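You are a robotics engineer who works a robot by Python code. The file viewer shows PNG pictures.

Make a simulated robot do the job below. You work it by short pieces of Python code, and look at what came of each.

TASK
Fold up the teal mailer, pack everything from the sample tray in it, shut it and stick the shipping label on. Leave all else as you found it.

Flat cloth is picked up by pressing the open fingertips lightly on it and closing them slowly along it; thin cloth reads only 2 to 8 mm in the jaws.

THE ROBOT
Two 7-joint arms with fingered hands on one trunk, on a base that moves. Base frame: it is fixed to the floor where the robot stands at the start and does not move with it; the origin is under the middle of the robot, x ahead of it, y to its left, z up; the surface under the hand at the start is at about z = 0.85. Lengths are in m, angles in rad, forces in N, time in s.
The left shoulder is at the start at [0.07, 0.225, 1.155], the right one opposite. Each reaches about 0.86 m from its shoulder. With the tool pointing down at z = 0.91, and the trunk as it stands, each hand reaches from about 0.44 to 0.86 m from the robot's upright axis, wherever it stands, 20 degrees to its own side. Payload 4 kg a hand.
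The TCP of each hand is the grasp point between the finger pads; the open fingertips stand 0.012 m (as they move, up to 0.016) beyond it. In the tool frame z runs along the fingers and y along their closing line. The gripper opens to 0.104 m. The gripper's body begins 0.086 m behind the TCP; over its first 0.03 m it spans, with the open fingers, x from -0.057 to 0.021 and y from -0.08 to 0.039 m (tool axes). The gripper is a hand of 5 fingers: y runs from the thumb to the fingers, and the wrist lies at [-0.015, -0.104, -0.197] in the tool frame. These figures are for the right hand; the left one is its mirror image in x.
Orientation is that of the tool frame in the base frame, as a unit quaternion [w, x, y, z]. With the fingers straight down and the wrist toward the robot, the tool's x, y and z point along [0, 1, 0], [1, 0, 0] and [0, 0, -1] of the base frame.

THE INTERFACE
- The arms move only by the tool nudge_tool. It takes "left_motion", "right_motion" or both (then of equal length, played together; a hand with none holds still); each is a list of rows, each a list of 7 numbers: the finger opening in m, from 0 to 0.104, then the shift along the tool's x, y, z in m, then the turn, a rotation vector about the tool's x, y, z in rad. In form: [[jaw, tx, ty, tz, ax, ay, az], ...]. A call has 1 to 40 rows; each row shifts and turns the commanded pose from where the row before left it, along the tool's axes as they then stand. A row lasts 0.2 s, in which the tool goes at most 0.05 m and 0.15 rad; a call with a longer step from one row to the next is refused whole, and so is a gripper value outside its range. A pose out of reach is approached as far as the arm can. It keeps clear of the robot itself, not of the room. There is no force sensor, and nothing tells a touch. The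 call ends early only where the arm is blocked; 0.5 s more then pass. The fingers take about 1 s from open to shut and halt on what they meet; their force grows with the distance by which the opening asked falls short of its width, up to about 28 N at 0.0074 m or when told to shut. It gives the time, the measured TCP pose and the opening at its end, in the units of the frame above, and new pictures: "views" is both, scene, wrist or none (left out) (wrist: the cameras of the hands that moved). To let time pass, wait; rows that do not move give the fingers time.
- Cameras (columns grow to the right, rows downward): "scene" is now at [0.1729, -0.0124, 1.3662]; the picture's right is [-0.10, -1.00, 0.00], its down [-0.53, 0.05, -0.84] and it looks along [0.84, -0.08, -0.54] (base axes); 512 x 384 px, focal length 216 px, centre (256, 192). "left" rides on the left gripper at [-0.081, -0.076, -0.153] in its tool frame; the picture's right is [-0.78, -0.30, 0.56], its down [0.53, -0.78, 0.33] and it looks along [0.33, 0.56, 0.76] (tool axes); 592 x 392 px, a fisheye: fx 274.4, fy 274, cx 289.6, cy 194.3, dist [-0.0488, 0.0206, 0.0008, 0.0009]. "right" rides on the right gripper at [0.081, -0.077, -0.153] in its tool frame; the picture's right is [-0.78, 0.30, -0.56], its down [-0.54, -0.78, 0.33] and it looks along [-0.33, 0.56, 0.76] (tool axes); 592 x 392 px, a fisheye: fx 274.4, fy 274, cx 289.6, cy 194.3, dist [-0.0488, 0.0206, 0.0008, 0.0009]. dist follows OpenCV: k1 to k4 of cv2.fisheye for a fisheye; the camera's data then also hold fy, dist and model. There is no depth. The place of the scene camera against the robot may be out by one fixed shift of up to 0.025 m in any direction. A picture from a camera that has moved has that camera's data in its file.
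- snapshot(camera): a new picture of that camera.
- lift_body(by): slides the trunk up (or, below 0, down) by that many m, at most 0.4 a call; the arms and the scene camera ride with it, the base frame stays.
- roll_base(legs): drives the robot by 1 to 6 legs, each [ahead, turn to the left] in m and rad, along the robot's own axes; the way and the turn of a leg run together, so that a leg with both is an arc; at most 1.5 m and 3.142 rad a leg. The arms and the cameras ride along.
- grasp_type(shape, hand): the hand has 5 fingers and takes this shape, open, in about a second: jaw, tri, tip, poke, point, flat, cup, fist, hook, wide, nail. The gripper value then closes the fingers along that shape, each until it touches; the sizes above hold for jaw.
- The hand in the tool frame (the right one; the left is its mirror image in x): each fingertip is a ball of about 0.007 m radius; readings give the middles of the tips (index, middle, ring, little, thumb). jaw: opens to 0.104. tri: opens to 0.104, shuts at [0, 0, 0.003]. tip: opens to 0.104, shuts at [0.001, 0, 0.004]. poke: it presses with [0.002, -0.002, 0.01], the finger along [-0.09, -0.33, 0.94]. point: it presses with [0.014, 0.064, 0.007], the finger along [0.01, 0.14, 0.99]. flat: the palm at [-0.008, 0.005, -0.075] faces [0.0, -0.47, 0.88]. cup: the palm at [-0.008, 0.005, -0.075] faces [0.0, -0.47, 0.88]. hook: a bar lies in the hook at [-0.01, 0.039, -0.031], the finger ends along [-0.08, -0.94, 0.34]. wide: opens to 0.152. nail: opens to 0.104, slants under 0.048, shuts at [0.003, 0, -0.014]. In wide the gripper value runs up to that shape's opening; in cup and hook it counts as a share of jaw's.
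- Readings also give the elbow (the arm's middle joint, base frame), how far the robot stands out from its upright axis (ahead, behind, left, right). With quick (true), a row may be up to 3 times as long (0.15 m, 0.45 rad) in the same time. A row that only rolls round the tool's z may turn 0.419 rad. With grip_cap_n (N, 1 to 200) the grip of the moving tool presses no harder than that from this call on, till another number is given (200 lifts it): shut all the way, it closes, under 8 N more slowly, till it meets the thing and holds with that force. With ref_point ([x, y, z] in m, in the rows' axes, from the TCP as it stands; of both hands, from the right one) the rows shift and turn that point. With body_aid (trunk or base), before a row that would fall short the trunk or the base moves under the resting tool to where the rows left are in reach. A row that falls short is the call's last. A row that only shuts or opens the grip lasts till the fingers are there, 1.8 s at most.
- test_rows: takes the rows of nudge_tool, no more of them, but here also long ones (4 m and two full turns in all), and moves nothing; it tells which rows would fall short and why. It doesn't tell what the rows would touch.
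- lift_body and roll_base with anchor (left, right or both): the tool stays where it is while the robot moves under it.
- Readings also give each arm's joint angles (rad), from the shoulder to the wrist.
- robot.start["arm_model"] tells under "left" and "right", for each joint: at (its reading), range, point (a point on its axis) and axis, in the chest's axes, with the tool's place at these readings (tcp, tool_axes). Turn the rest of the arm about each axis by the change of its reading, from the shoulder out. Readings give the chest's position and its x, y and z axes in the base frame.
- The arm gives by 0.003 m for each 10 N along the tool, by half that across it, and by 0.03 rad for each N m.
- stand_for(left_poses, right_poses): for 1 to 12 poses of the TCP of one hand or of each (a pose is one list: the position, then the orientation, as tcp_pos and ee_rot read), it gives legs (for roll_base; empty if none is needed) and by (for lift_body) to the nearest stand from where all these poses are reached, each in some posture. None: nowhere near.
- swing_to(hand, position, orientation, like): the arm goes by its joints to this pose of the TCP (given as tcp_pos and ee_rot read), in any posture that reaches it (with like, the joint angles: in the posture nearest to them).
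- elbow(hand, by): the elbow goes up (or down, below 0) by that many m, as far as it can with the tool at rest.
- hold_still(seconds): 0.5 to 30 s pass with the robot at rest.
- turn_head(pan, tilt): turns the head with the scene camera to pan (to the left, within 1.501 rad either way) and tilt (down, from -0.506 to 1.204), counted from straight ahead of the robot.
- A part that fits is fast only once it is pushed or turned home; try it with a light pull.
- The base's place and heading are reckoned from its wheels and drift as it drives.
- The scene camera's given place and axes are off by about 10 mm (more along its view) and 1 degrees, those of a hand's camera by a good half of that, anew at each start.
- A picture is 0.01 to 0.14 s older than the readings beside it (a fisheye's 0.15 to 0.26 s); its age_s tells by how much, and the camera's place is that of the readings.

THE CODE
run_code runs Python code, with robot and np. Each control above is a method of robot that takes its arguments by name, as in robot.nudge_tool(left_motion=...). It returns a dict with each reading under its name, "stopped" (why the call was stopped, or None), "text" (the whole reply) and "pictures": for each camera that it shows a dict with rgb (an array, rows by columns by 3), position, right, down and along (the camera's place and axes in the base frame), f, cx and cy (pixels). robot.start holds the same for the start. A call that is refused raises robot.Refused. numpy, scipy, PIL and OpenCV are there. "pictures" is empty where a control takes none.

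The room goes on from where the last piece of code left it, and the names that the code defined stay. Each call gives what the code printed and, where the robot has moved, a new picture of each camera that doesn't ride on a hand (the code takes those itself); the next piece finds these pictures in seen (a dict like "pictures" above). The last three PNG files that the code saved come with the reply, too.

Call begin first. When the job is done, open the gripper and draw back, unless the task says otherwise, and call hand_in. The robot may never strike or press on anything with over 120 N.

Request:
begin()

```text
The code runs in /workdir/runs/start0.
t: 0.0
left_tcp_pos: [0.549, 0.2043, 1.1219]
left_ee_rot: [0.0, 0.707, 0.707, 0.0]
left_opening: 0.1036
left_shape: jaw
left_fingertips: [[-0.0058, 0.0583, 0.0034], [0.0113, 0.059, 0.0039], [0.0273, 0.0602, 0.0004], [0.0429, 0.0573, -0.0196], [0.0005, -0.06, 0.0021]]
left_joint angles: [1.325, 0.656, -0.679, 1.885, 0.967, -1.951, 0.794]
left_elbow: [0.3356, 0.4171, 1.1046]
right_tcp_pos: [0.4777, -0.3419, 1.0845]
right_ee_rot: [0.0, 0.707, 0.708, -0.001]
right_opening: 0.1035
right_shape: jaw
right_fingertips: [[0.0064, 0.0583, 0.0031], [-0.0106, 0.0587, 0.0047], [-0.0279, 0.0585, 0.0013], [-0.0426, 0.057, -0.0189], [-0.0002, -0.0592, 0.0015]]
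right_joint angles: [-0.098, 2.075, 0.244, 2.098, 1.641, -0.911, 0.754]
right_elbow: [0.1044, -0.5095, 1.3152]
trunk travel left (down, up): [-0.65, 0.29]
robot x, y, heading: [0.0024, -0.0011, 0.001]
stands out: [0.625, 0.27, 0.496, 0.592]
chest position: [-0.0003, -0.0005, 1.1541]
chest axes: [[1.0, 0.0, -0.0002], [0.0, 1.0, 0.0001], [0.0002, -0.0001, 1.0]]
head pan, tilt: [-0.099, 0.565]
at 0 s; pictures: scene
```

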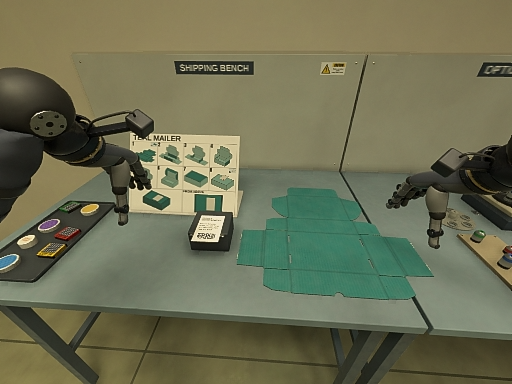

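```python
import json
print({k:v for k,v in robot.start.items() if k not in('pictures',)})
from PIL import Image
p=robot.start['pictures']['scene']
print({k:v for k,v in p.items() if k!='rgb'})
Image.fromarray(p['rgb']).resize((1536,1152),Image.LANCZOS).save('s.png')
for c in ('left','right'):
    r=robot.snapshot(camera=c)
    q=r['pictures'][c]
    print({k:v for k,v in q.items() if k!='rgb'})
    Image.fromarray(q['rgb']).resize((1184,784),Image.LANCZOS).save(c+'.png')
```

```text
{'stopped': None, 'text': 't: 0.0\nleft_tcp_pos: [0.549, 0.2043, 1.1219]\nleft_ee_rot: [0.0, 0.707, 0.707, 0.0]\nleft_opening: 0.1036\nleft_shape: jaw\nleft_fingertips: [[-0.0058, 0.0583, 0.0034], [0.0113, 0.059, 0.0039], [0.0273, 0.0602, 0.0004], [0.0429, 0.0573, -0.0196], [0.0005, -0.06, 0.0021]]\nleft_joint angles: [1.325, 0.656, -0.679, 1.885, 0.967, -1.951, 0.794]\nleft_elbow: [0.3356, 0.4171, 1.1046]\nright_tcp_pos: [0.4777, -0.3419, 1.0845]\nright_ee_rot: [0.0, 0.707, 0.708, -0.001]\nright_opening: 0.1035\nright_shape: jaw\nright_fingertips: [[0.0064, 0.0583, 0.0031], [-0.0106, 0.0587, 0.0047], [-0.0279, 0.0585, 0.0013], [-0.0426, 0.057, -0.0189], [-0.0002, -0.0592, 0.0015]]\nright_joint angles: [-0.098, 2.075, 0.244, 2.098, 1.641, -0.911, 0.754]\nright_elbow: [0.1044, -0.5095, 1.3152]\ntrunk travel left (down, up): [-0.65, 0.29]\nrobot x, y, heading: [0.0024, -0.0011, 0.001]\nstands out: [0.625, 0.27, 0.496, 0.592]\nchest position: [-0.0003, -0.0005, 1.1541]\nchest axes: [[1.0, 0.0, -0.0002], [0.0, 1.0, 0.0001], [0.0002, -0.0001, 1.0]]\nhead pan, tilt: [-0.099, 0.565]', 't': 0.0, 'left_tcp_pos': [0.549, 0.2043, 1.1219], 'left_ee_rot': [0.0, 0.707, 0.707, 0.0], 'left_opening': 0.1036, 'left_shape': 'jaw', 'left_fingertips': [[-0.0058, 0.0583, 0.0034], [0.0113, 0.059, 0.0039], [0.0273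, 0.0602, 0.0004], [0.0429, 0.0573, -0.0196], [0.0005, -0.06, 0.0021]], 'left_joint angles': [1.325, 0.656, -0.679, 1.885, 0.967, -1.951, 0.794], 'left_elbow': [0.3356, 0.4171, 1.1046], 'right_tcp_pos': [0.4777, -0.3419, 1.0845], 'right_ee_rot': [0.0, 0.707, 0.708, -0.001], 'right_opening': 0.1035, 'right_shape': 'jaw', 'right_fingertips': [[0.0064, 0.0583, 0.0031], [-0.0106, 0.0587, 0.0047], [-0.0279, 0.0585, 0.0013], [-0.0426, 0.057, -0.0189], [-0.0002, -0.0592, 0.0015]], 'right_joint angles': [-0.098, 2.075, 0.244, 2.098, 1.641, -0.911, 0.754], 'right_elbow': [0.1044, -0.5095, 1.3152], 'trunk travel left (down, up)': [-0.65, 0.29], 'robot x, y, heading': [0.0024, -0.0011, 0.001], 'stands out': [0.625, 0.27, 0.496, 0.592], 'chest position': [-0.0003, -0.0005, 1.1541], 'chest axes': [[1.0, 0.0, -0.0002], [0.0, 1.0, 0.0001], [0.0002, -0.0001, 1.0]], 'head pan, tilt': [-0.099, 0.565], 'arm_model': {'left': {'at': [1.32505, 0.65624, -0.67963, 1.88583, 0.96691, -1.95198, 0.79482], 'range': [[-1.15192, 2.96706], [-0.40143, 2.56563], [-2.56563, 2.56563], [0.03491, 2.51327], [-2.86234, 2.86234], [-2.00713, 2.00713], [-3.00197, 3.00197]], 'point': [[0.0698, 0.1551, 0.0001], [0.0698, 0.2251, 0.0001], [0.1459, 0.2855, -0.019], [0.3347, 0.4164, -0.0503], [0.382, 0.3592, 0.0184], [0.4443, 0.2196, 0.1636], [0.4774, 0.2196, 0.1196]], 'axis': [[0.0, -1.0, 0.0001], [0.2431, 0.0001, 0.97], [-0.7686, -0.6101, 0.1927], [0.3075, -0.6163, -0.725], [-0.2953, 0.6624, -0.6885], [-0.5699, -0.7005, -0.4295], [-0.6019, 0.0, 0.7986]], 'slides': [False, False, False, False, False, False, False], 'tcp': [0.5488, 0.2046, -0.0337], 'tool_axes': [[0.0, 1.0, -0.0001], [1.0, 0.0, 0.0001], [0.0001, -0.0001, -1.0]]}, 'right': {'at': [-0.09809, 2.07589, 0.24417, 2.09806, 1.64113, -0.91176, 0.75398], 'range':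 [[-1.15192, 2.96706], [-0.40143, 2.56563], [-2.56563, 2.56563], [0.03491, 2.51327], [-2.86234, 2.86234], [-2.00713, 2.00713], [-3.00197, 3.00197]], 'point': [[0.0698, -0.1549, 0.0001], [0.0698, -0.2249, 0.0001], [0.0745, -0.3116, 0.0478], [0.1052, -0.5114, 0.1613], [0.1981, -0.4716, 0.1567], [0.3728, -0.3575, 0.1267], [0.4059, -0.3575, 0.0828]], 'axis': [[0.0, -1.0, 0.0001], [-0.9952, 0.0, 0.0978], [0.0473, -0.8751, 0.4816], [-0.1576, 0.4696, 0.8687], [0.8286, 0.5415, -0.1424], [0.547, -0.7287, 0.4121], [0.6018, 0.0001, -0.7986]], 'slides': [False, False, False, False, False, False, False], 'tcp': [0.4772, -0.3425, -0.0706], 'tool_axes': [[-0.0004, 1.0, -0.0002], [1.0, 0.0004, 0.0], [0.0, -0.0002, -1.0]]}}}
{'position': array([ 0.1729, -0.0124,  1.3662]), 'right': array([-0.0991, -0.9951,  0.    ]), 'down': array([-0.5336,  0.0532, -0.8441]), 'along': array([ 0.8399, -0.0836, -0.5363]), 'f': 216.0, 'cx': 256.0, 'cy': 192.0, 'age_s': 0.079}
{'position': array([0.4729, 0.1226, 1.2745]), 'right': array([-0.2958, -0.7756, -0.5576]), 'down': array([-0.7775,  0.5346, -0.3311]), 'along': array([ 0.555 ,  0.3356, -0.7612]), 'f': 274.4, 'cx': 289.6, 'cy': 194.3, 'fy': 274.0, 'dist': array([-0.0488,  0.0206,  0.0008,  0.0009]), 'model': 'fisheye', 'age_s': 0.178}
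{'position': array([ 0.4   , -0.2619,  1.2366]), 'right': array([ 0.2974, -0.7757,  0.5566]), 'down': array([-0.7767, -0.5356, -0.3313]), 'along': array([ 0.5552, -0.3338, -0.7618]), 'f': 274.4, 'cx': 289.6, 'cy': 194.3, 'fy': 274.0, 'dist': array([-0.0488,  0.0206,  0.0008,  0.0009]), 'model': 'fisheye', 'age_s': 0.224}
at 0 s; pictures: s.png, left.png, right.png
```

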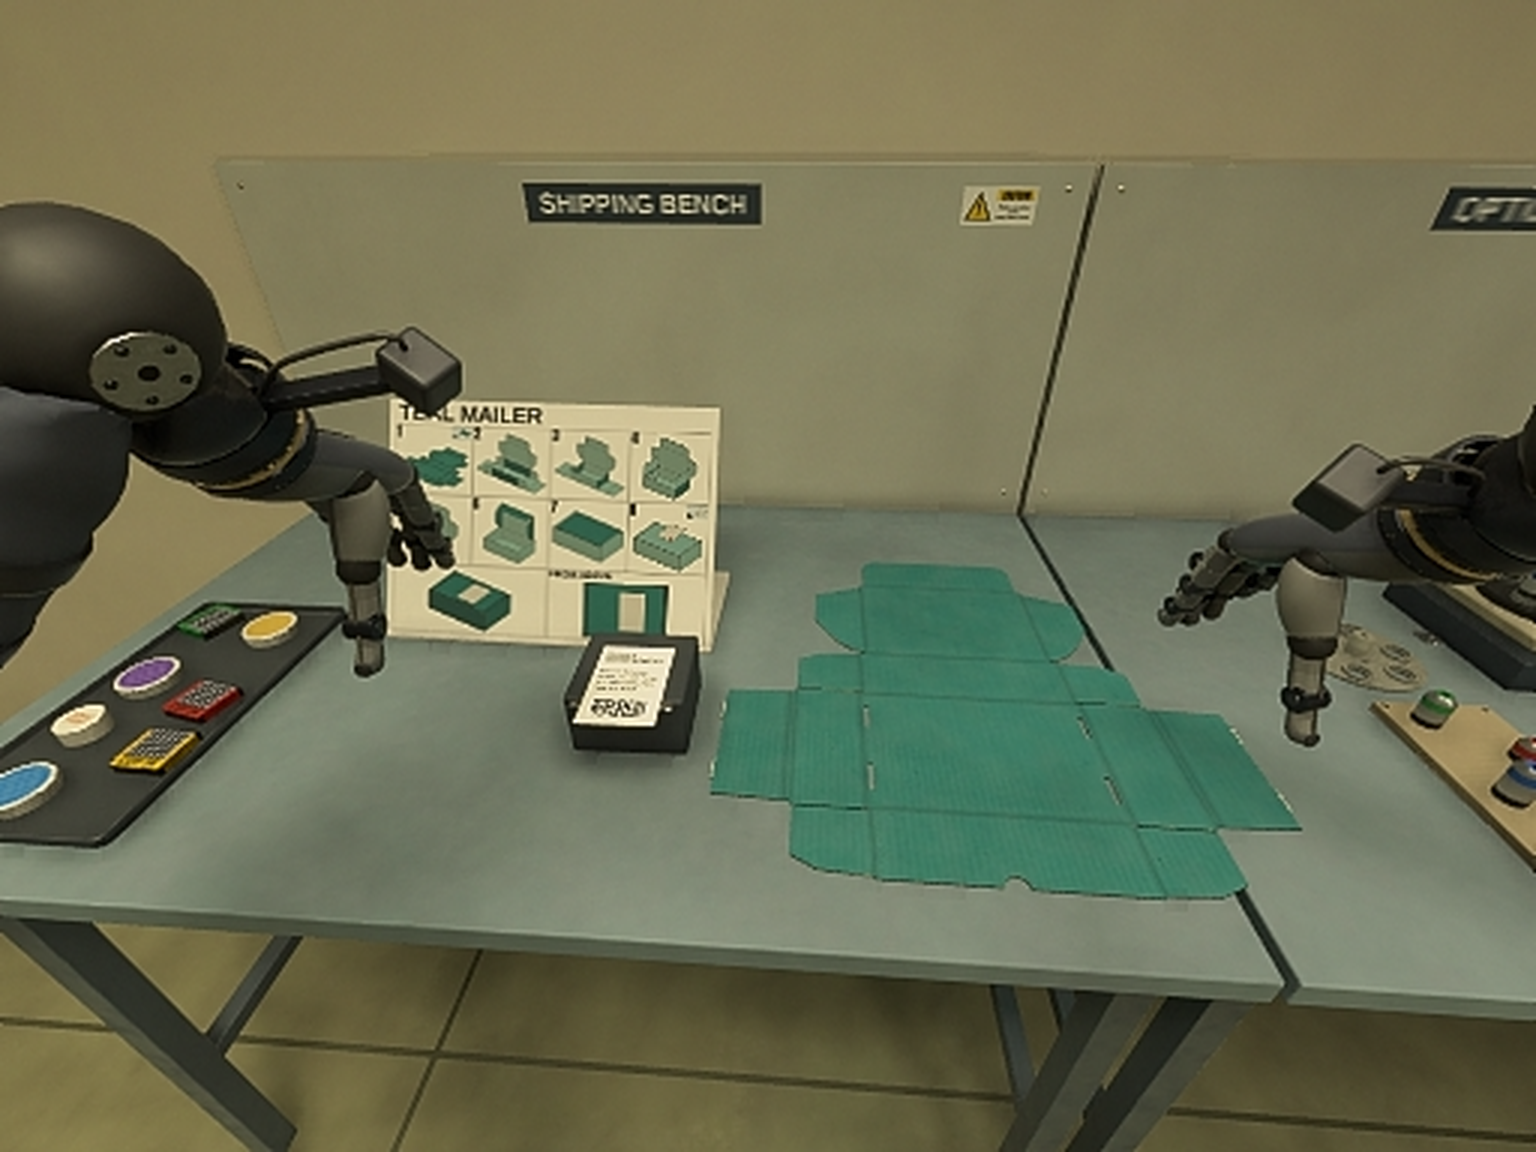

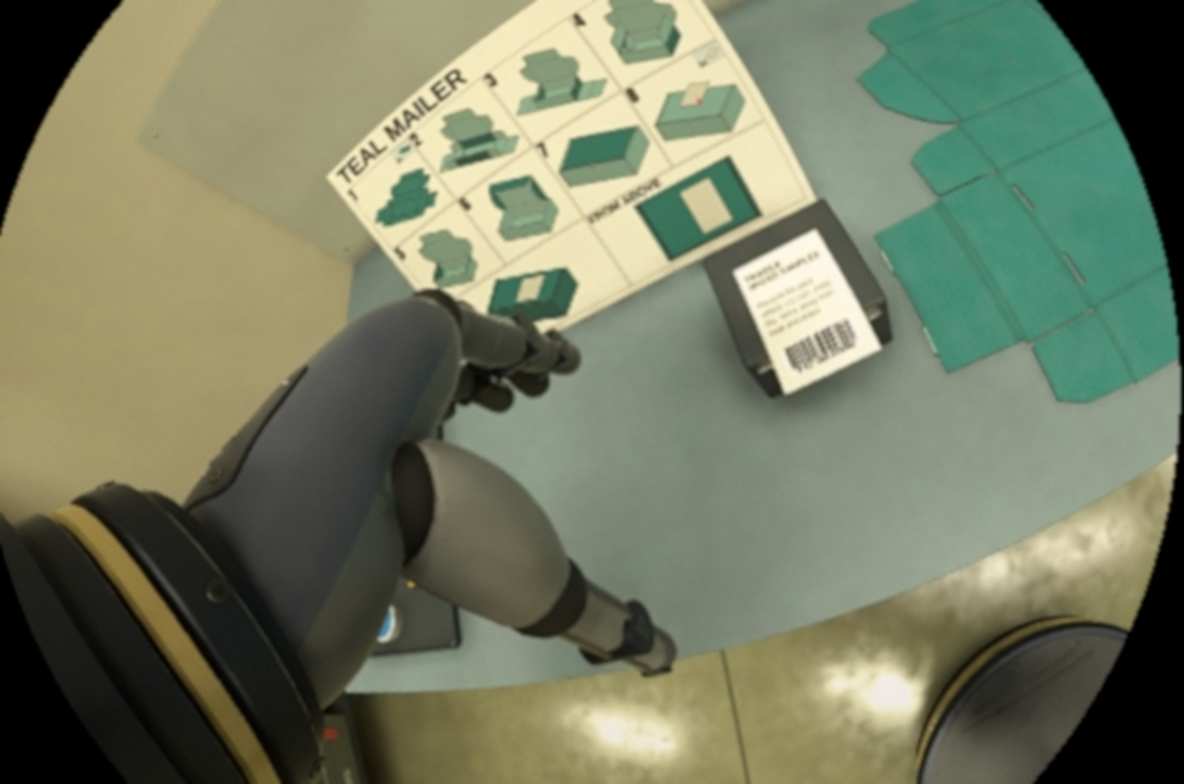

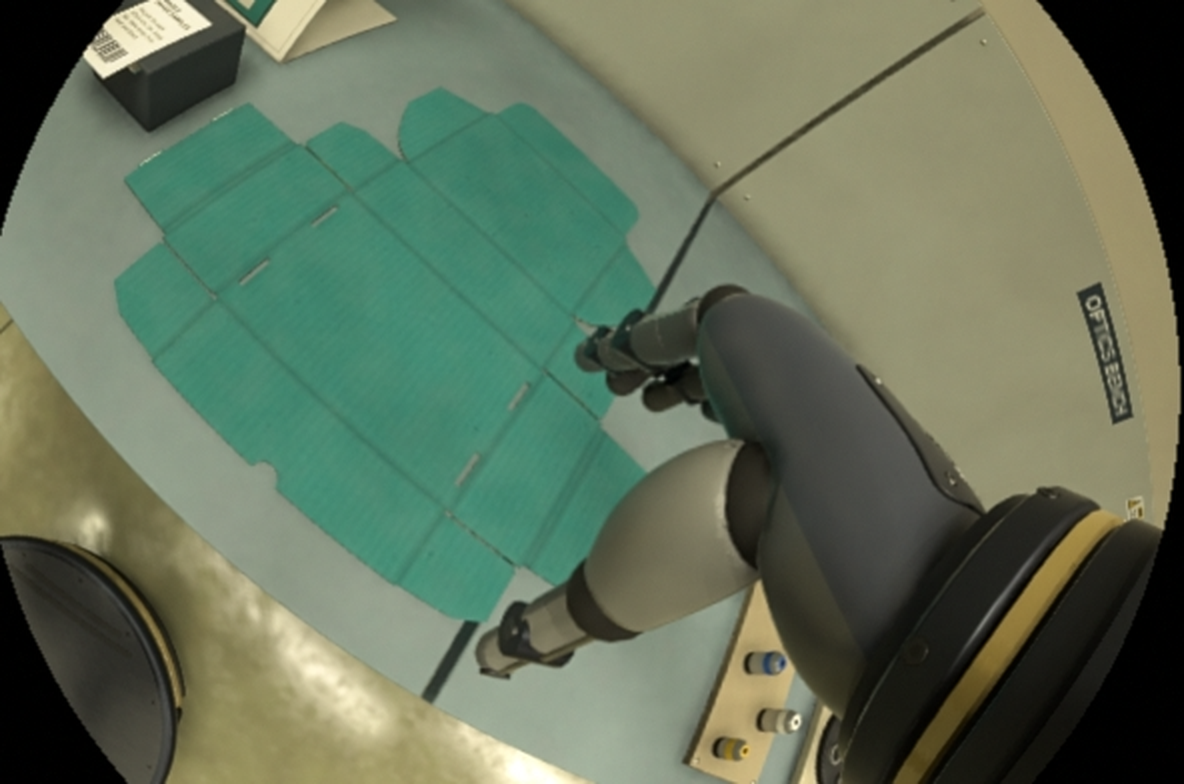

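```python
import time
lib = r'''
import numpy as np, cv2
from PIL import Image, ImageDraw
from scipy.spatial.transform import Rotation as Rot
np.set_printoptions(precision=4,suppress=True,linewidth=160)
def q2R(q): return Rot.from_quat([q[1],q[2],q[3],q[0]]).as_matrix()
def R2q(R):
    q=Rot.from_matrix(R).as_quat(); return [float(q[3]),float(q[0]),float(q[1]),float(q[2])]
def ray(p,u,v):
    if p.get('model')=='fisheye':
        K=np.array([[p['f'],0,p['cx']],[0,p['fy'],p['cy']],[0,0,1.]])
        x=(u-p['cx'])/p['f']; y=(v-p['cy'])/p['fy']; rd=np.hypot(x,y)
        k=p['dist']; th=rd
        for i in range(20):
            f=th*(1+k[0]*th**2+k[1]*th**4+k[2]*th**6+k[3]*th**8)-rd
            df=1+3*k[0]*th**2+5*k[1]*th**4+7*k[2]*th**6+9*k[3]*th**8
            th-=f/df
        s=np.sin(th)/max(rd,1e-9)
        d=np.array([x*s,y*s,np.cos(th)])
    else:
        d=np.array([(u-p['cx'])/p['f'],(v-p['cy'])/p['f'],1.]); d/=np.linalg.norm(d)
    return d[0]*np.array(p['right'])+d[1]*np.array(p['down'])+d[2]*np.array(p['along'])
def onz(p,u,v,z=0.85):
    d=ray(p,u,v); o=np.array(p['position']); return o+d*(z-o[2])/d[2]
def proj(p,P):
    P=np.asarray(P,float); d=P-np.array(p['position'])
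    x=d@np.array(p['right']); y=d@np.array(p['down']); z=d@np.array(p['along'])
    if p.get('model')=='fisheye':
        r=np.hypot(x,y); th=np.arctan2(r,z); k=p['dist']
        rd=th*(1+k[0]*th**2+k[1]*th**4+k[2]*th**6+k[3]*th**8)
        s=rd/np.maximum(r,1e-9)
        return np.stack([p['cx']+p['f']*x*s,p['cy']+p['fy']*y*s],-1)
    z=np.maximum(z,1e-6)
    return np.stack([p['cx']+p['f']*x/z,p['cy']+p['f']*y/z],-1)
def ortho(p,x0,x1,y0,y1,z=0.85,res=0.0007,grid=0.05):
    xs=np.arange(x1,x0,-res); ys=np.arange(y1,y0,-res)
    X,Y=np.meshgrid(xs,ys,indexing='ij')
    uv=proj(p,np.stack([X,Y,np.full_like(X,z)],-1)).astype(np.float32)
    im=cv2.remap(np.ascontiguousarray(p['rgb']),uv[...,0],uv[...,1],cv2.INTER_CUBIC)
    if grid:
        for x in np.arange(np.ceil(x0/grid)*grid,x1,grid):
            r=int(round((x1-x)/res)); cv2.line(im,(0,r),(12,r),(255,255,0),1); cv2.putText(im,'%.2f'%x,(14,r+4),0,0.4,(255,255,0),1)
            for y in np.arange(np.ceil(y0/grid)*grid,y1,grid):
                c=int(round((y1-y)/res)); cv2.drawMarker(im,(c,r),(255,255,0),cv2.MARKER_CROSS,5,1)
        for y in np.arange(np.ceil(y0/grid)*grid,y1,grid):
            c=int(round((y1-y)/res)); cv2.putText(im,'%.2f'%y,(c-16,12),0,0.4,(255,255,0),1)
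    return im
def save(im,name,s=1):
    I=Image.fromarray(im)
    if s!=1: I=I.resize((int(I.width*s),int(I.height*s)),Image.LANCZOS)
    I.save(name)
def snap(c): return robot.snapshot(camera=c)['pictures'][c]
def tri(obs):
    A=np.zeros((3,3));b=np.zeros(3)
    for p,u,v in obs:
        d=ray(p,u,v);M=np.eye(3)-np.outer(d,d);A+=M;b+=M@np.array(p['position'])
    P=np.linalg.solve(A,b)
    return P,[float(np.linalg.norm(proj(p,P)-[u,v])) for p,u,v in obs]
def virt(p,target,fov=40,size=900,up=(0,0,1)):
    o=np.array(p['position']); a=np.array(target)-o; a/=np.linalg.norm(a)
    r=np.cross(a,up); r/=np.linalg.norm(r); d=np.cross(a,r)
    W=size;H=int(size*0.75)
    f=W/2/np.tan(np.radians(fov/2))
    U,V=np.meshgrid(np.arange(W)-W/2,np.arange(H)-H/2)
    P=o+a+(U/f)[...,None]*r+(V/f)[...,None]*d
    uv=proj(p,P).astype(np.float32)
    im=cv2.remap(np.ascontiguousarray(p['rgb']),uv[...,0],uv[...,1],cv2.INTER_CUBIC)
    return dict(rgb=im,position=o,right=r,down=d,along=a,f=f,cx=W/2,cy=H/2)
'''
open('lib.py','w').write(lib); exec(lib)
S0=robot.start['pictures']['scene']; L0=snap('left'); R0=snap('right')
save(ortho(S0,0.35,1.15,-0.65,0.75,res=0.001),'a.png')
save(ortho(R0,0.35,1.15,-0.65,0.25,res=0.0008),'b.png')
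save(virt(L0,[0.85,0.2,0.95],60,1200)['rgb'],'c.png')
```

```text
at 0 s; pictures: a.png, b.png, c.png
```

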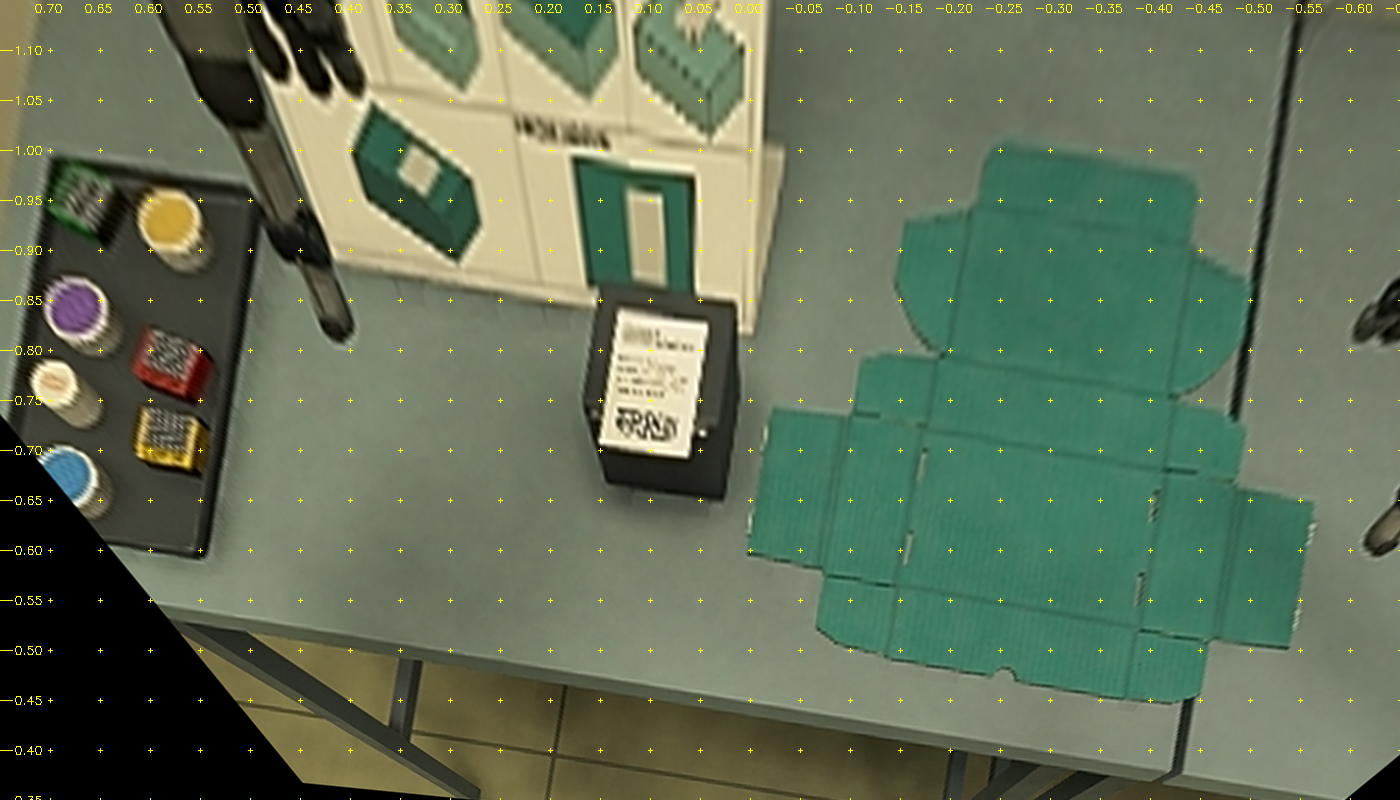

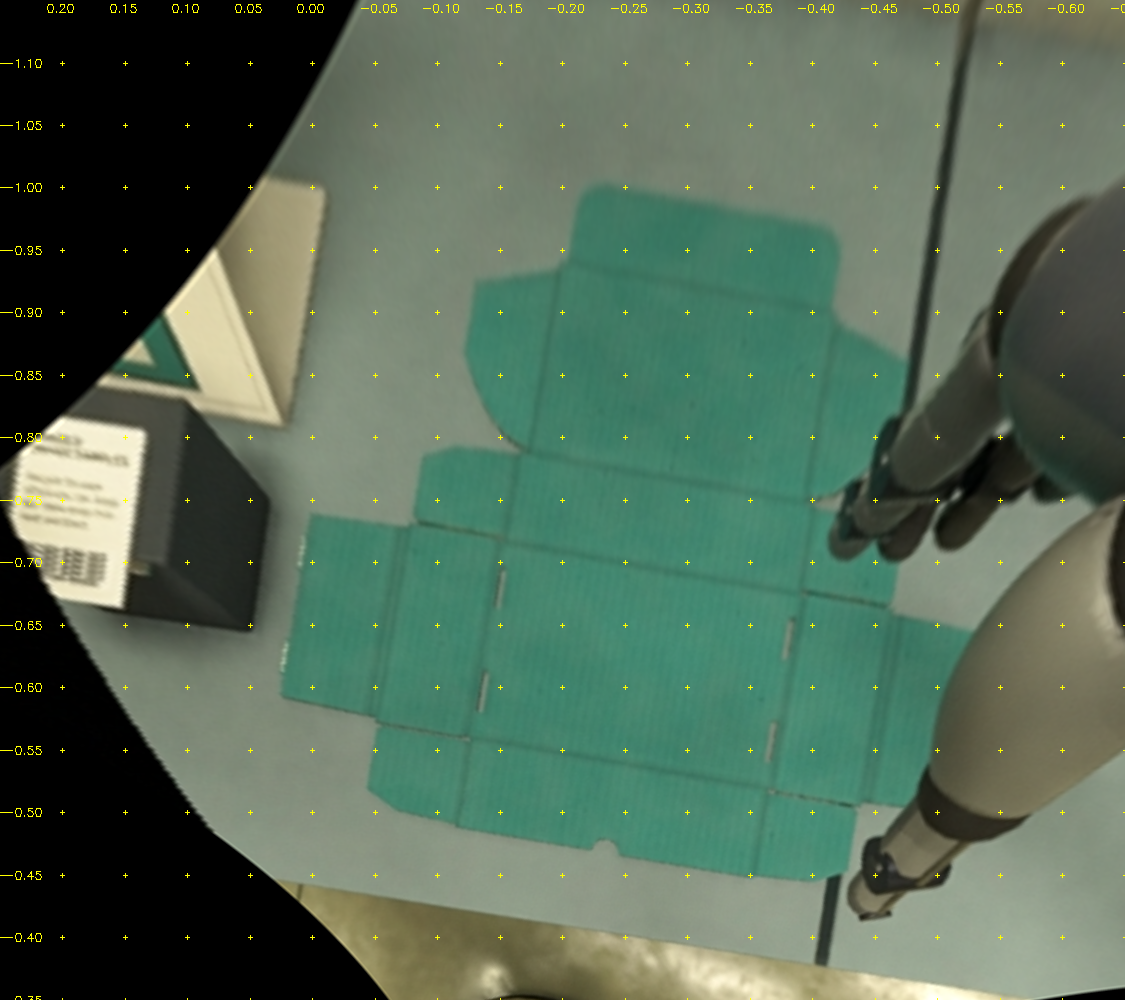

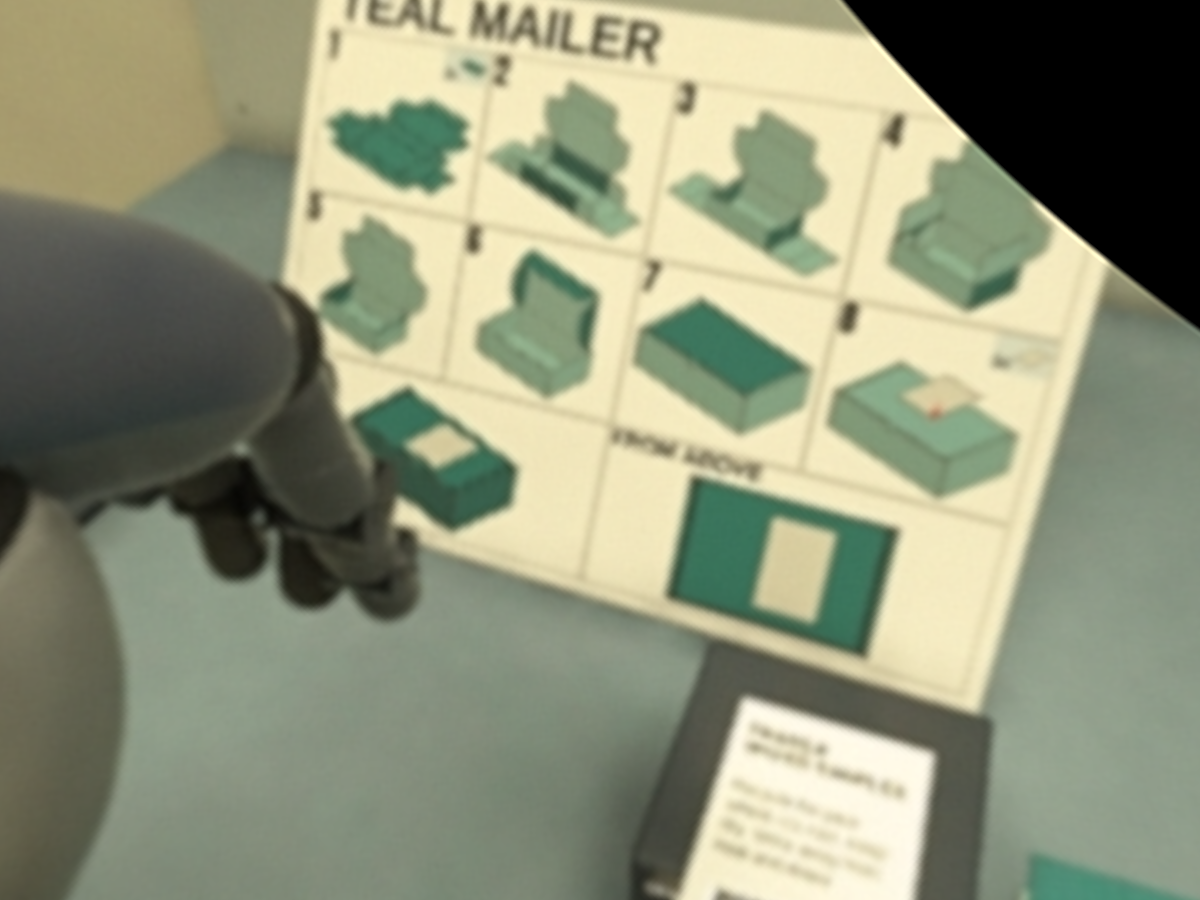

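```python
lib2 = r'''
ST={}
CMD={}
JAW={'left':0.104,'right':0.104}
def upd(r,sync=()):
    for k,v in r.items():
        if k not in('pictures','text'): ST[k]=v
    for h in sync: CMD[h]=pose(h)
    return r
def pose(h): return np.array(ST[h+'_tcp_pos'],float),q2R(ST[h+'_ee_rot'])
def Rz(a): return Rot.from_rotvec([0,0,np.radians(a)]).as_matrix()
def Ry(a): return Rot.from_rotvec([0,np.radians(a),0]).as_matrix()
def Rx(a): return Rot.from_rotvec([np.radians(a),0,0]).as_matrix()
RD=np.array([[0,1,0],[1,0,0],[0,0,-1.]]).T
def interp(a,b,n):
    (p0,R0),(p1,R1)=a,b
    w=Rot.from_matrix(R0.T@R1).as_rotvec()
    return [(p0+(p1-p0)*k/n,R0@Rot.from_rotvec(w*k/n).as_matrix()) for k in range(1,n+1)]
def nsteps(a,b,v,w):
    return max(1,int(np.ceil(max(np.linalg.norm(b[0]-a[0])/v,np.linalg.norm(Rot.from_matrix(a[1].T@b[1]).as_rotvec())/w)-1e-9)))
def torows(start,poses,jaws):
    rows=[];p,R=start
    for (p1,R1),j in zip(poses,jaws):
        rows.append([float(j)]+[float(x) for x in R.T@(p1-p)]+[float(x) for x in Rot.from_matrix(R.T@R1).as_rotvec()])
        p,R=p1,R1
    return rows
def plan(wps,v=0.03,w=0.12):
    # wps: dict hand -> list of (pos,R,jaw) ; None keeps
    hs=list(wps); n=len(wps[hs[0]])
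    cur={h:(CMD[h][0].copy(),CMD[h][1].copy()) for h in hs}; cj={h:JAW[h] for h in hs}
    P={h:[] for h in hs}; J={h:[] for h in hs}
    for i in range(n):
        tg={};tj={}
        for h in hs:
            wp=tuple(wps[h][i])+(None,)*3
            tg[h]=(cur[h][0] if wp[0] is None else np.array(wp[0],float),cur[h][1] if wp[1] is None else wp[1])
            tj[h]=cj[h] if wp[2] is None else wp[2]
        m=max(nsteps(cur[h],tg[h],v,w) for h in hs)
        for h in hs:
            P[h]+=interp(cur[h],tg[h],m); J[h]+=[cj[h]+(tj[h]-cj[h])*k/m for k in range(1,m+1)]
            cur[h]=tg[h]; cj[h]=tj[h]
    return P,J
def err(h):
    p,R=pose(h); return p-CMD[h][0],np.degrees(Rot.from_matrix(R@CMD[h][1].T).as_rotvec())
def run(wps,v=0.03,w=0.12,quiet=False,**kw):
    P,J=plan(wps,v,w); hs=list(P); N=len(P[hs[0]]); ok=True
    for i in range(0,N,40):
        a={h+'_motion':torows(CMD[h],P[h][i:i+40],J[h][i:i+40]) for h in hs}
        r=upd(robot.nudge_tool(**a,**kw))
        for h in hs: CMD[h]=P[h][i:i+40][-1]; JAW[h]=J[h][i:i+40][-1]
        if r['stopped']:
            print('STOPPED',r['stopped']); 
            for h in hs: print(h,'err',*err(h)); CMD[h]=pose(h)
            ok=False; break
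    if not quiet:
        for h in hs:
            e=err(h); print(h,'at',pose(h)[0],'err mm',np.round(e[0]*1000,1),'deg',np.round(e[1],1),'open',ST[h+'_opening'])
    if not ok: raise RuntimeError('stopped')
    return r
def go(h,p=None,R=None,j=None,v=0.03,w=0.12,**kw): return run({h:[(p,R,j)]},v,w,**kw)
def rel(h,d,j=None,v=0.03,**kw): return go(h,CMD[h][0]+np.array(d),None,j,v,**kw)
def test(wps,v=0.045,w=0.14):
    a={}
    for h in wps:
        cur=CMD[h];ps=[]
        for wp in wps[h]:
            cur=(cur[0] if wp[0] is None else np.array(wp[0],float),cur[1] if wp[1] is None else wp[1]); ps.append(cur)
        a[h+'_motion']=torows(CMD[h],ps,[JAW[h]]*len(ps))
    r=robot.test_rows(**a); return r['text']
def shape(h,s):
    r=upd(robot.grasp_type(shape=s,hand=h)); JAW[h]=0.152 if s=='wide' else 0.104; return r
def tips(h):
    p,R=pose(h); return p+np.array(ST[h+'_fingertips'])@R.T
CAM={'left':(np.array([-0.081,-0.076,-0.153]),np.array([0.33,0.56,0.76])),'right':(np.array([0.081,-0.077,-0.153]),np.array([-0.33,0.56,0.76]))}
'''
open('lib2.py','w').write(lib2); exec(lib2)
upd(robot.start,('left','right'))
print(RD, pose('left'))
R=Rz(-35)@Ry(-25)@RD
print(R@CAM['left'][1], R@CAM['left'][0])
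print(test({'left':[([0.70,0.30,1.08],R)]}))
```

```text
[[ 0.  1.  0.]
 [ 1.  0.  0.]
 [ 0.  0. -1.]] (array([0.549 , 0.2043, 1.1219]), array([[ 0.,  1.,  0.],
       [ 1.,  0.,  0.],
       [ 0.,  0., -1.]]))
[ 0.8681 -0.205  -0.4521] [-0.1558  0.0102  0.1065]
every row is in reach
left fingertips at the last pose, as now bent (base frame): [[0.741, 0.264, 1.101], [0.751, 0.278, 1.101], [0.761, 0.292, 1.105], [0.76, 0.31, 1.121], [0.657, 0.33, 1.053]]
at 0 s; pictures: scene
```

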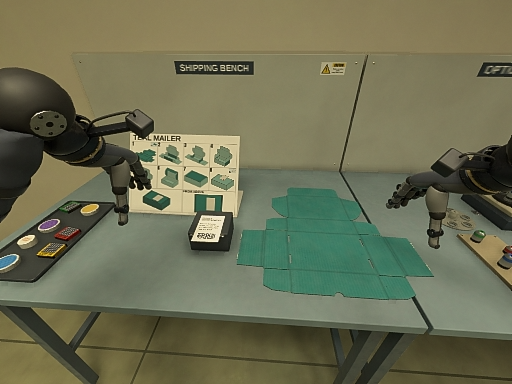

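```python
print(tri([(S0,130.5,133),(L0,164,88.5)]))
print(tri([(S0,237,216.5),(L0,409,101)]))
print(tri([(S0,191,241),(L0,391,196)]))
print(tri([(S0,219,241.5),(L0,441,173.5)]))
print(tri([(S0,225,216),(L0,408,115)]))
print(tri([(S0,201.5,214.5),(L0,367,135)]))
print(tri([(S0,237,264),(L0,474,186),(R0,62.5,90.5)]))
print(tri([(S0,243,229.5),(L0,438,118),(R0,125,51.5)]))
R=Rz(-10)@Ry(-20)@RD
go('left',[0.74,0.36,1.05],R)
L=snap('left'); save(L['rgb'],'a.png',2)
save(virt(L,[0.9,0.21,1.0],85,1400)['rgb'],'c.png')
```

```text
(array([-8.9895, -4.3185,  4.0713]), [1233577709.259578, 2430.5116567800183])
(array([ 0.8091, -0.0005,  0.8506]), [1.5477223259887036, 2.8046502478380897])
(array([0.6345, 0.1324, 0.9149]), [1.5902104589563013, 2.965654162218407])
(array([0.6202, 0.0527, 0.9175]), [2.0346186755702336, 3.9275851329179807])
(array([0.7338, 0.0371, 0.9174]), [1.4767026577404005, 2.865621337386148])
(array([0.7407, 0.1127, 0.925 ]), [1.3599761804060564, 2.61824008629383])
(array([0.588 , 0.0088, 0.8614]), [2.7672882932431464, 3.177267051725829, 2.0252908275931034])
(array([ 0.725 , -0.0158,  0.8658]), [2.140324755867204, 2.522809992881718, 1.3706338133074791])
left at [0.7407 0.3603 1.0496] err mm [ 0.7  0.3 -0.4] deg [ 0.1  0.2 -0. ] open 0.1036
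at 2 s; pictures: scene, a.png, c.png
```

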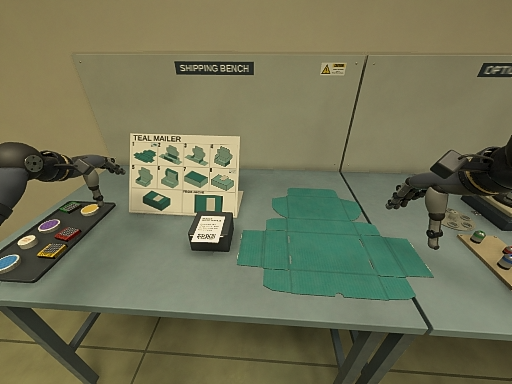

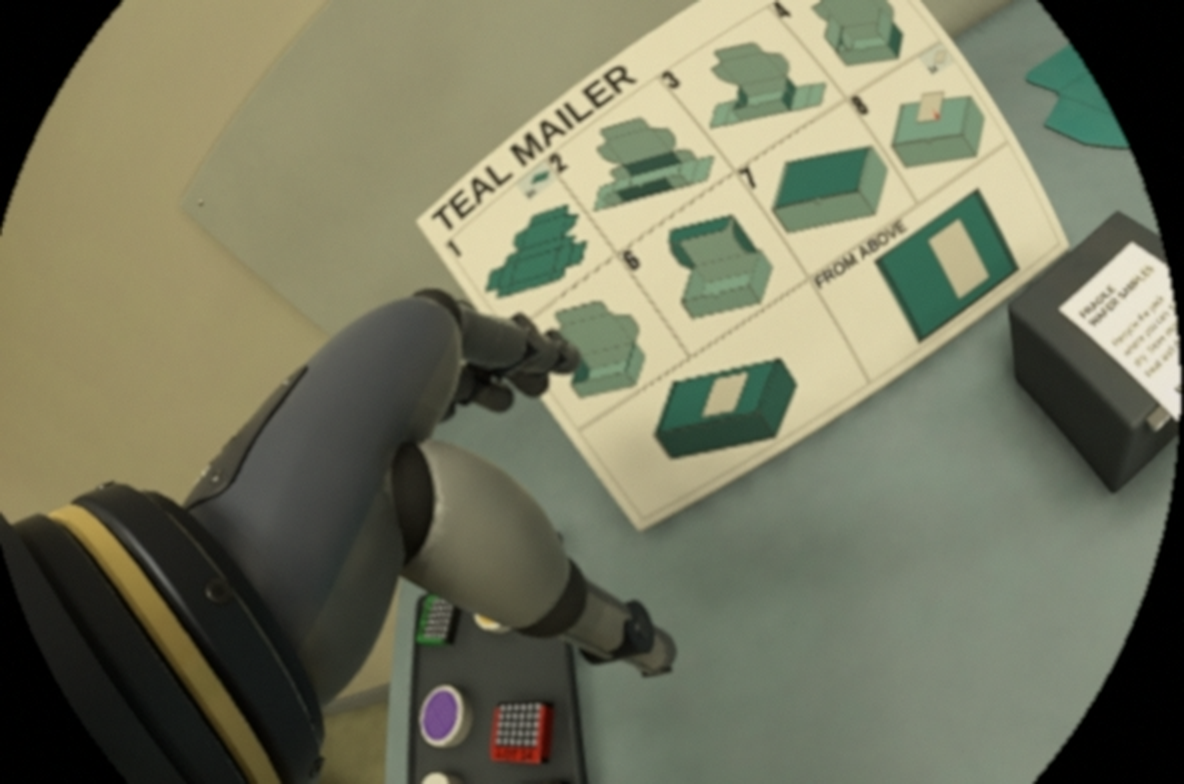

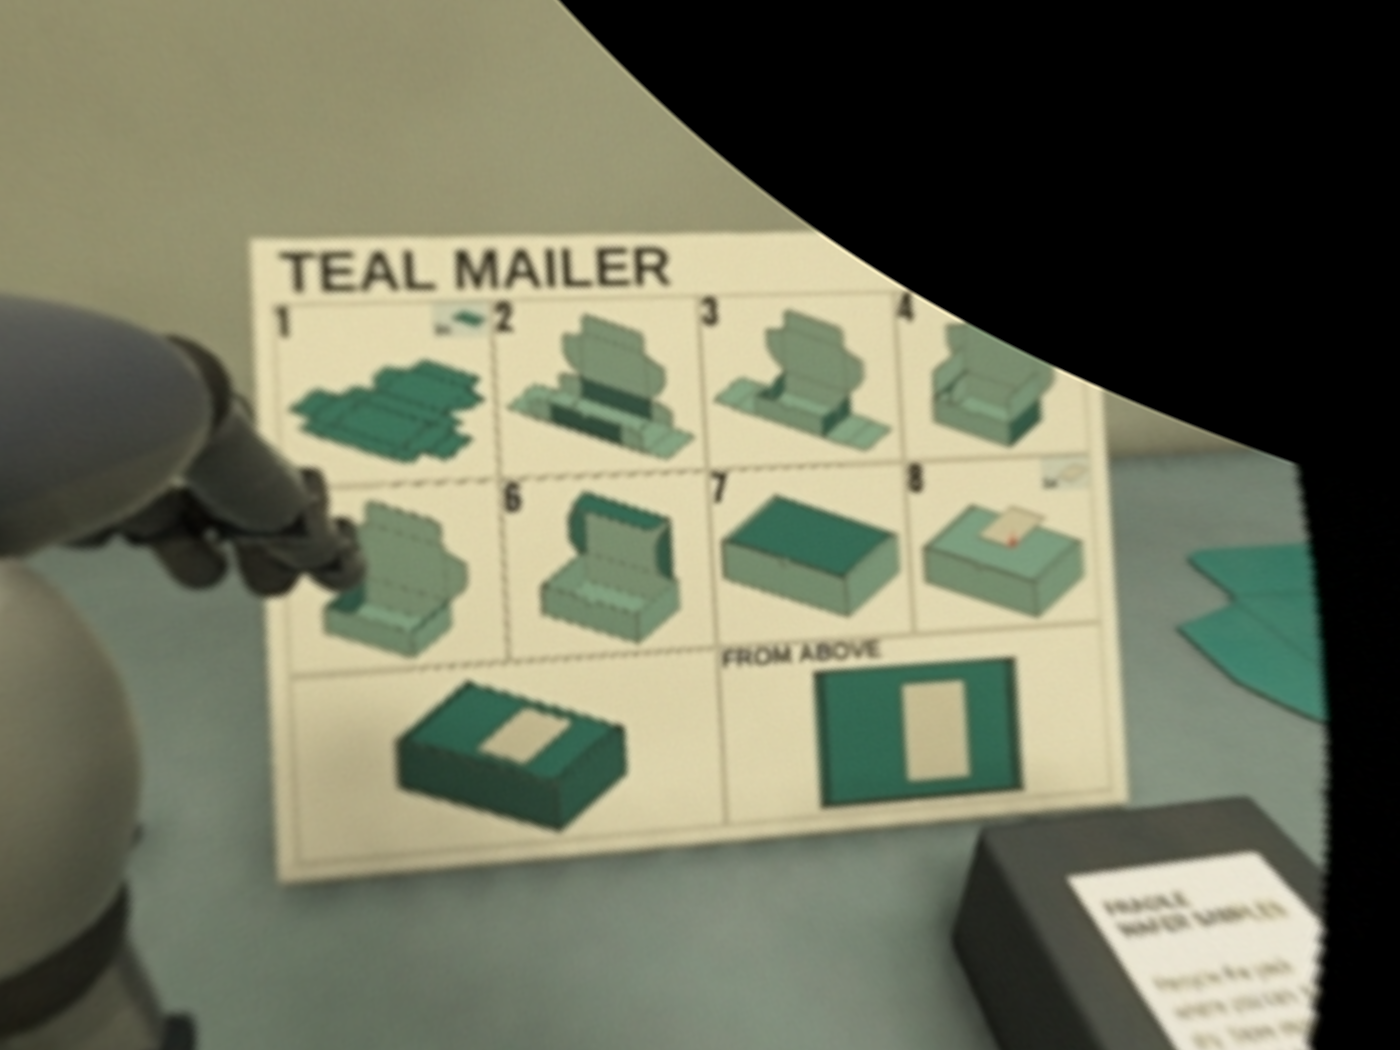

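```python
L1=L
R=Rz(-30)@Ry(-28)@RD
go('left',[0.76,0.20,1.08],R)
L2=snap('left'); save(L2['rgb'],'a.png',2)
save(virt(L2,[0.87,0.12,0.98],70,1400)['rgb'],'b.png')
go('left',[0.66,0.45,1.10],Rz(0)@RD)
go('left',[0.72,0.68,1.05],Rz(35)@Ry(5)@RD)
L3=snap('left'); save(L3['rgb'],'c.png',2)
```

```text
left at [0.7594 0.2001 1.0795] err mm [-0.6  0.1 -0.5] deg [ 0.2 -0.2 -0.1] open 0.1036
left at [0.6599 0.4503 1.0997] err mm [-0.1  0.3 -0.3] deg [-0.2 -0.2  0.2] open 0.1036
left at [0.695  0.5836 1.0705] err mm [-25.  -96.4  20.5] deg [  0.7  -2.2 -14.9] open 0.1036
at 8 s; pictures: scene, a.png, b.png, c.png
```

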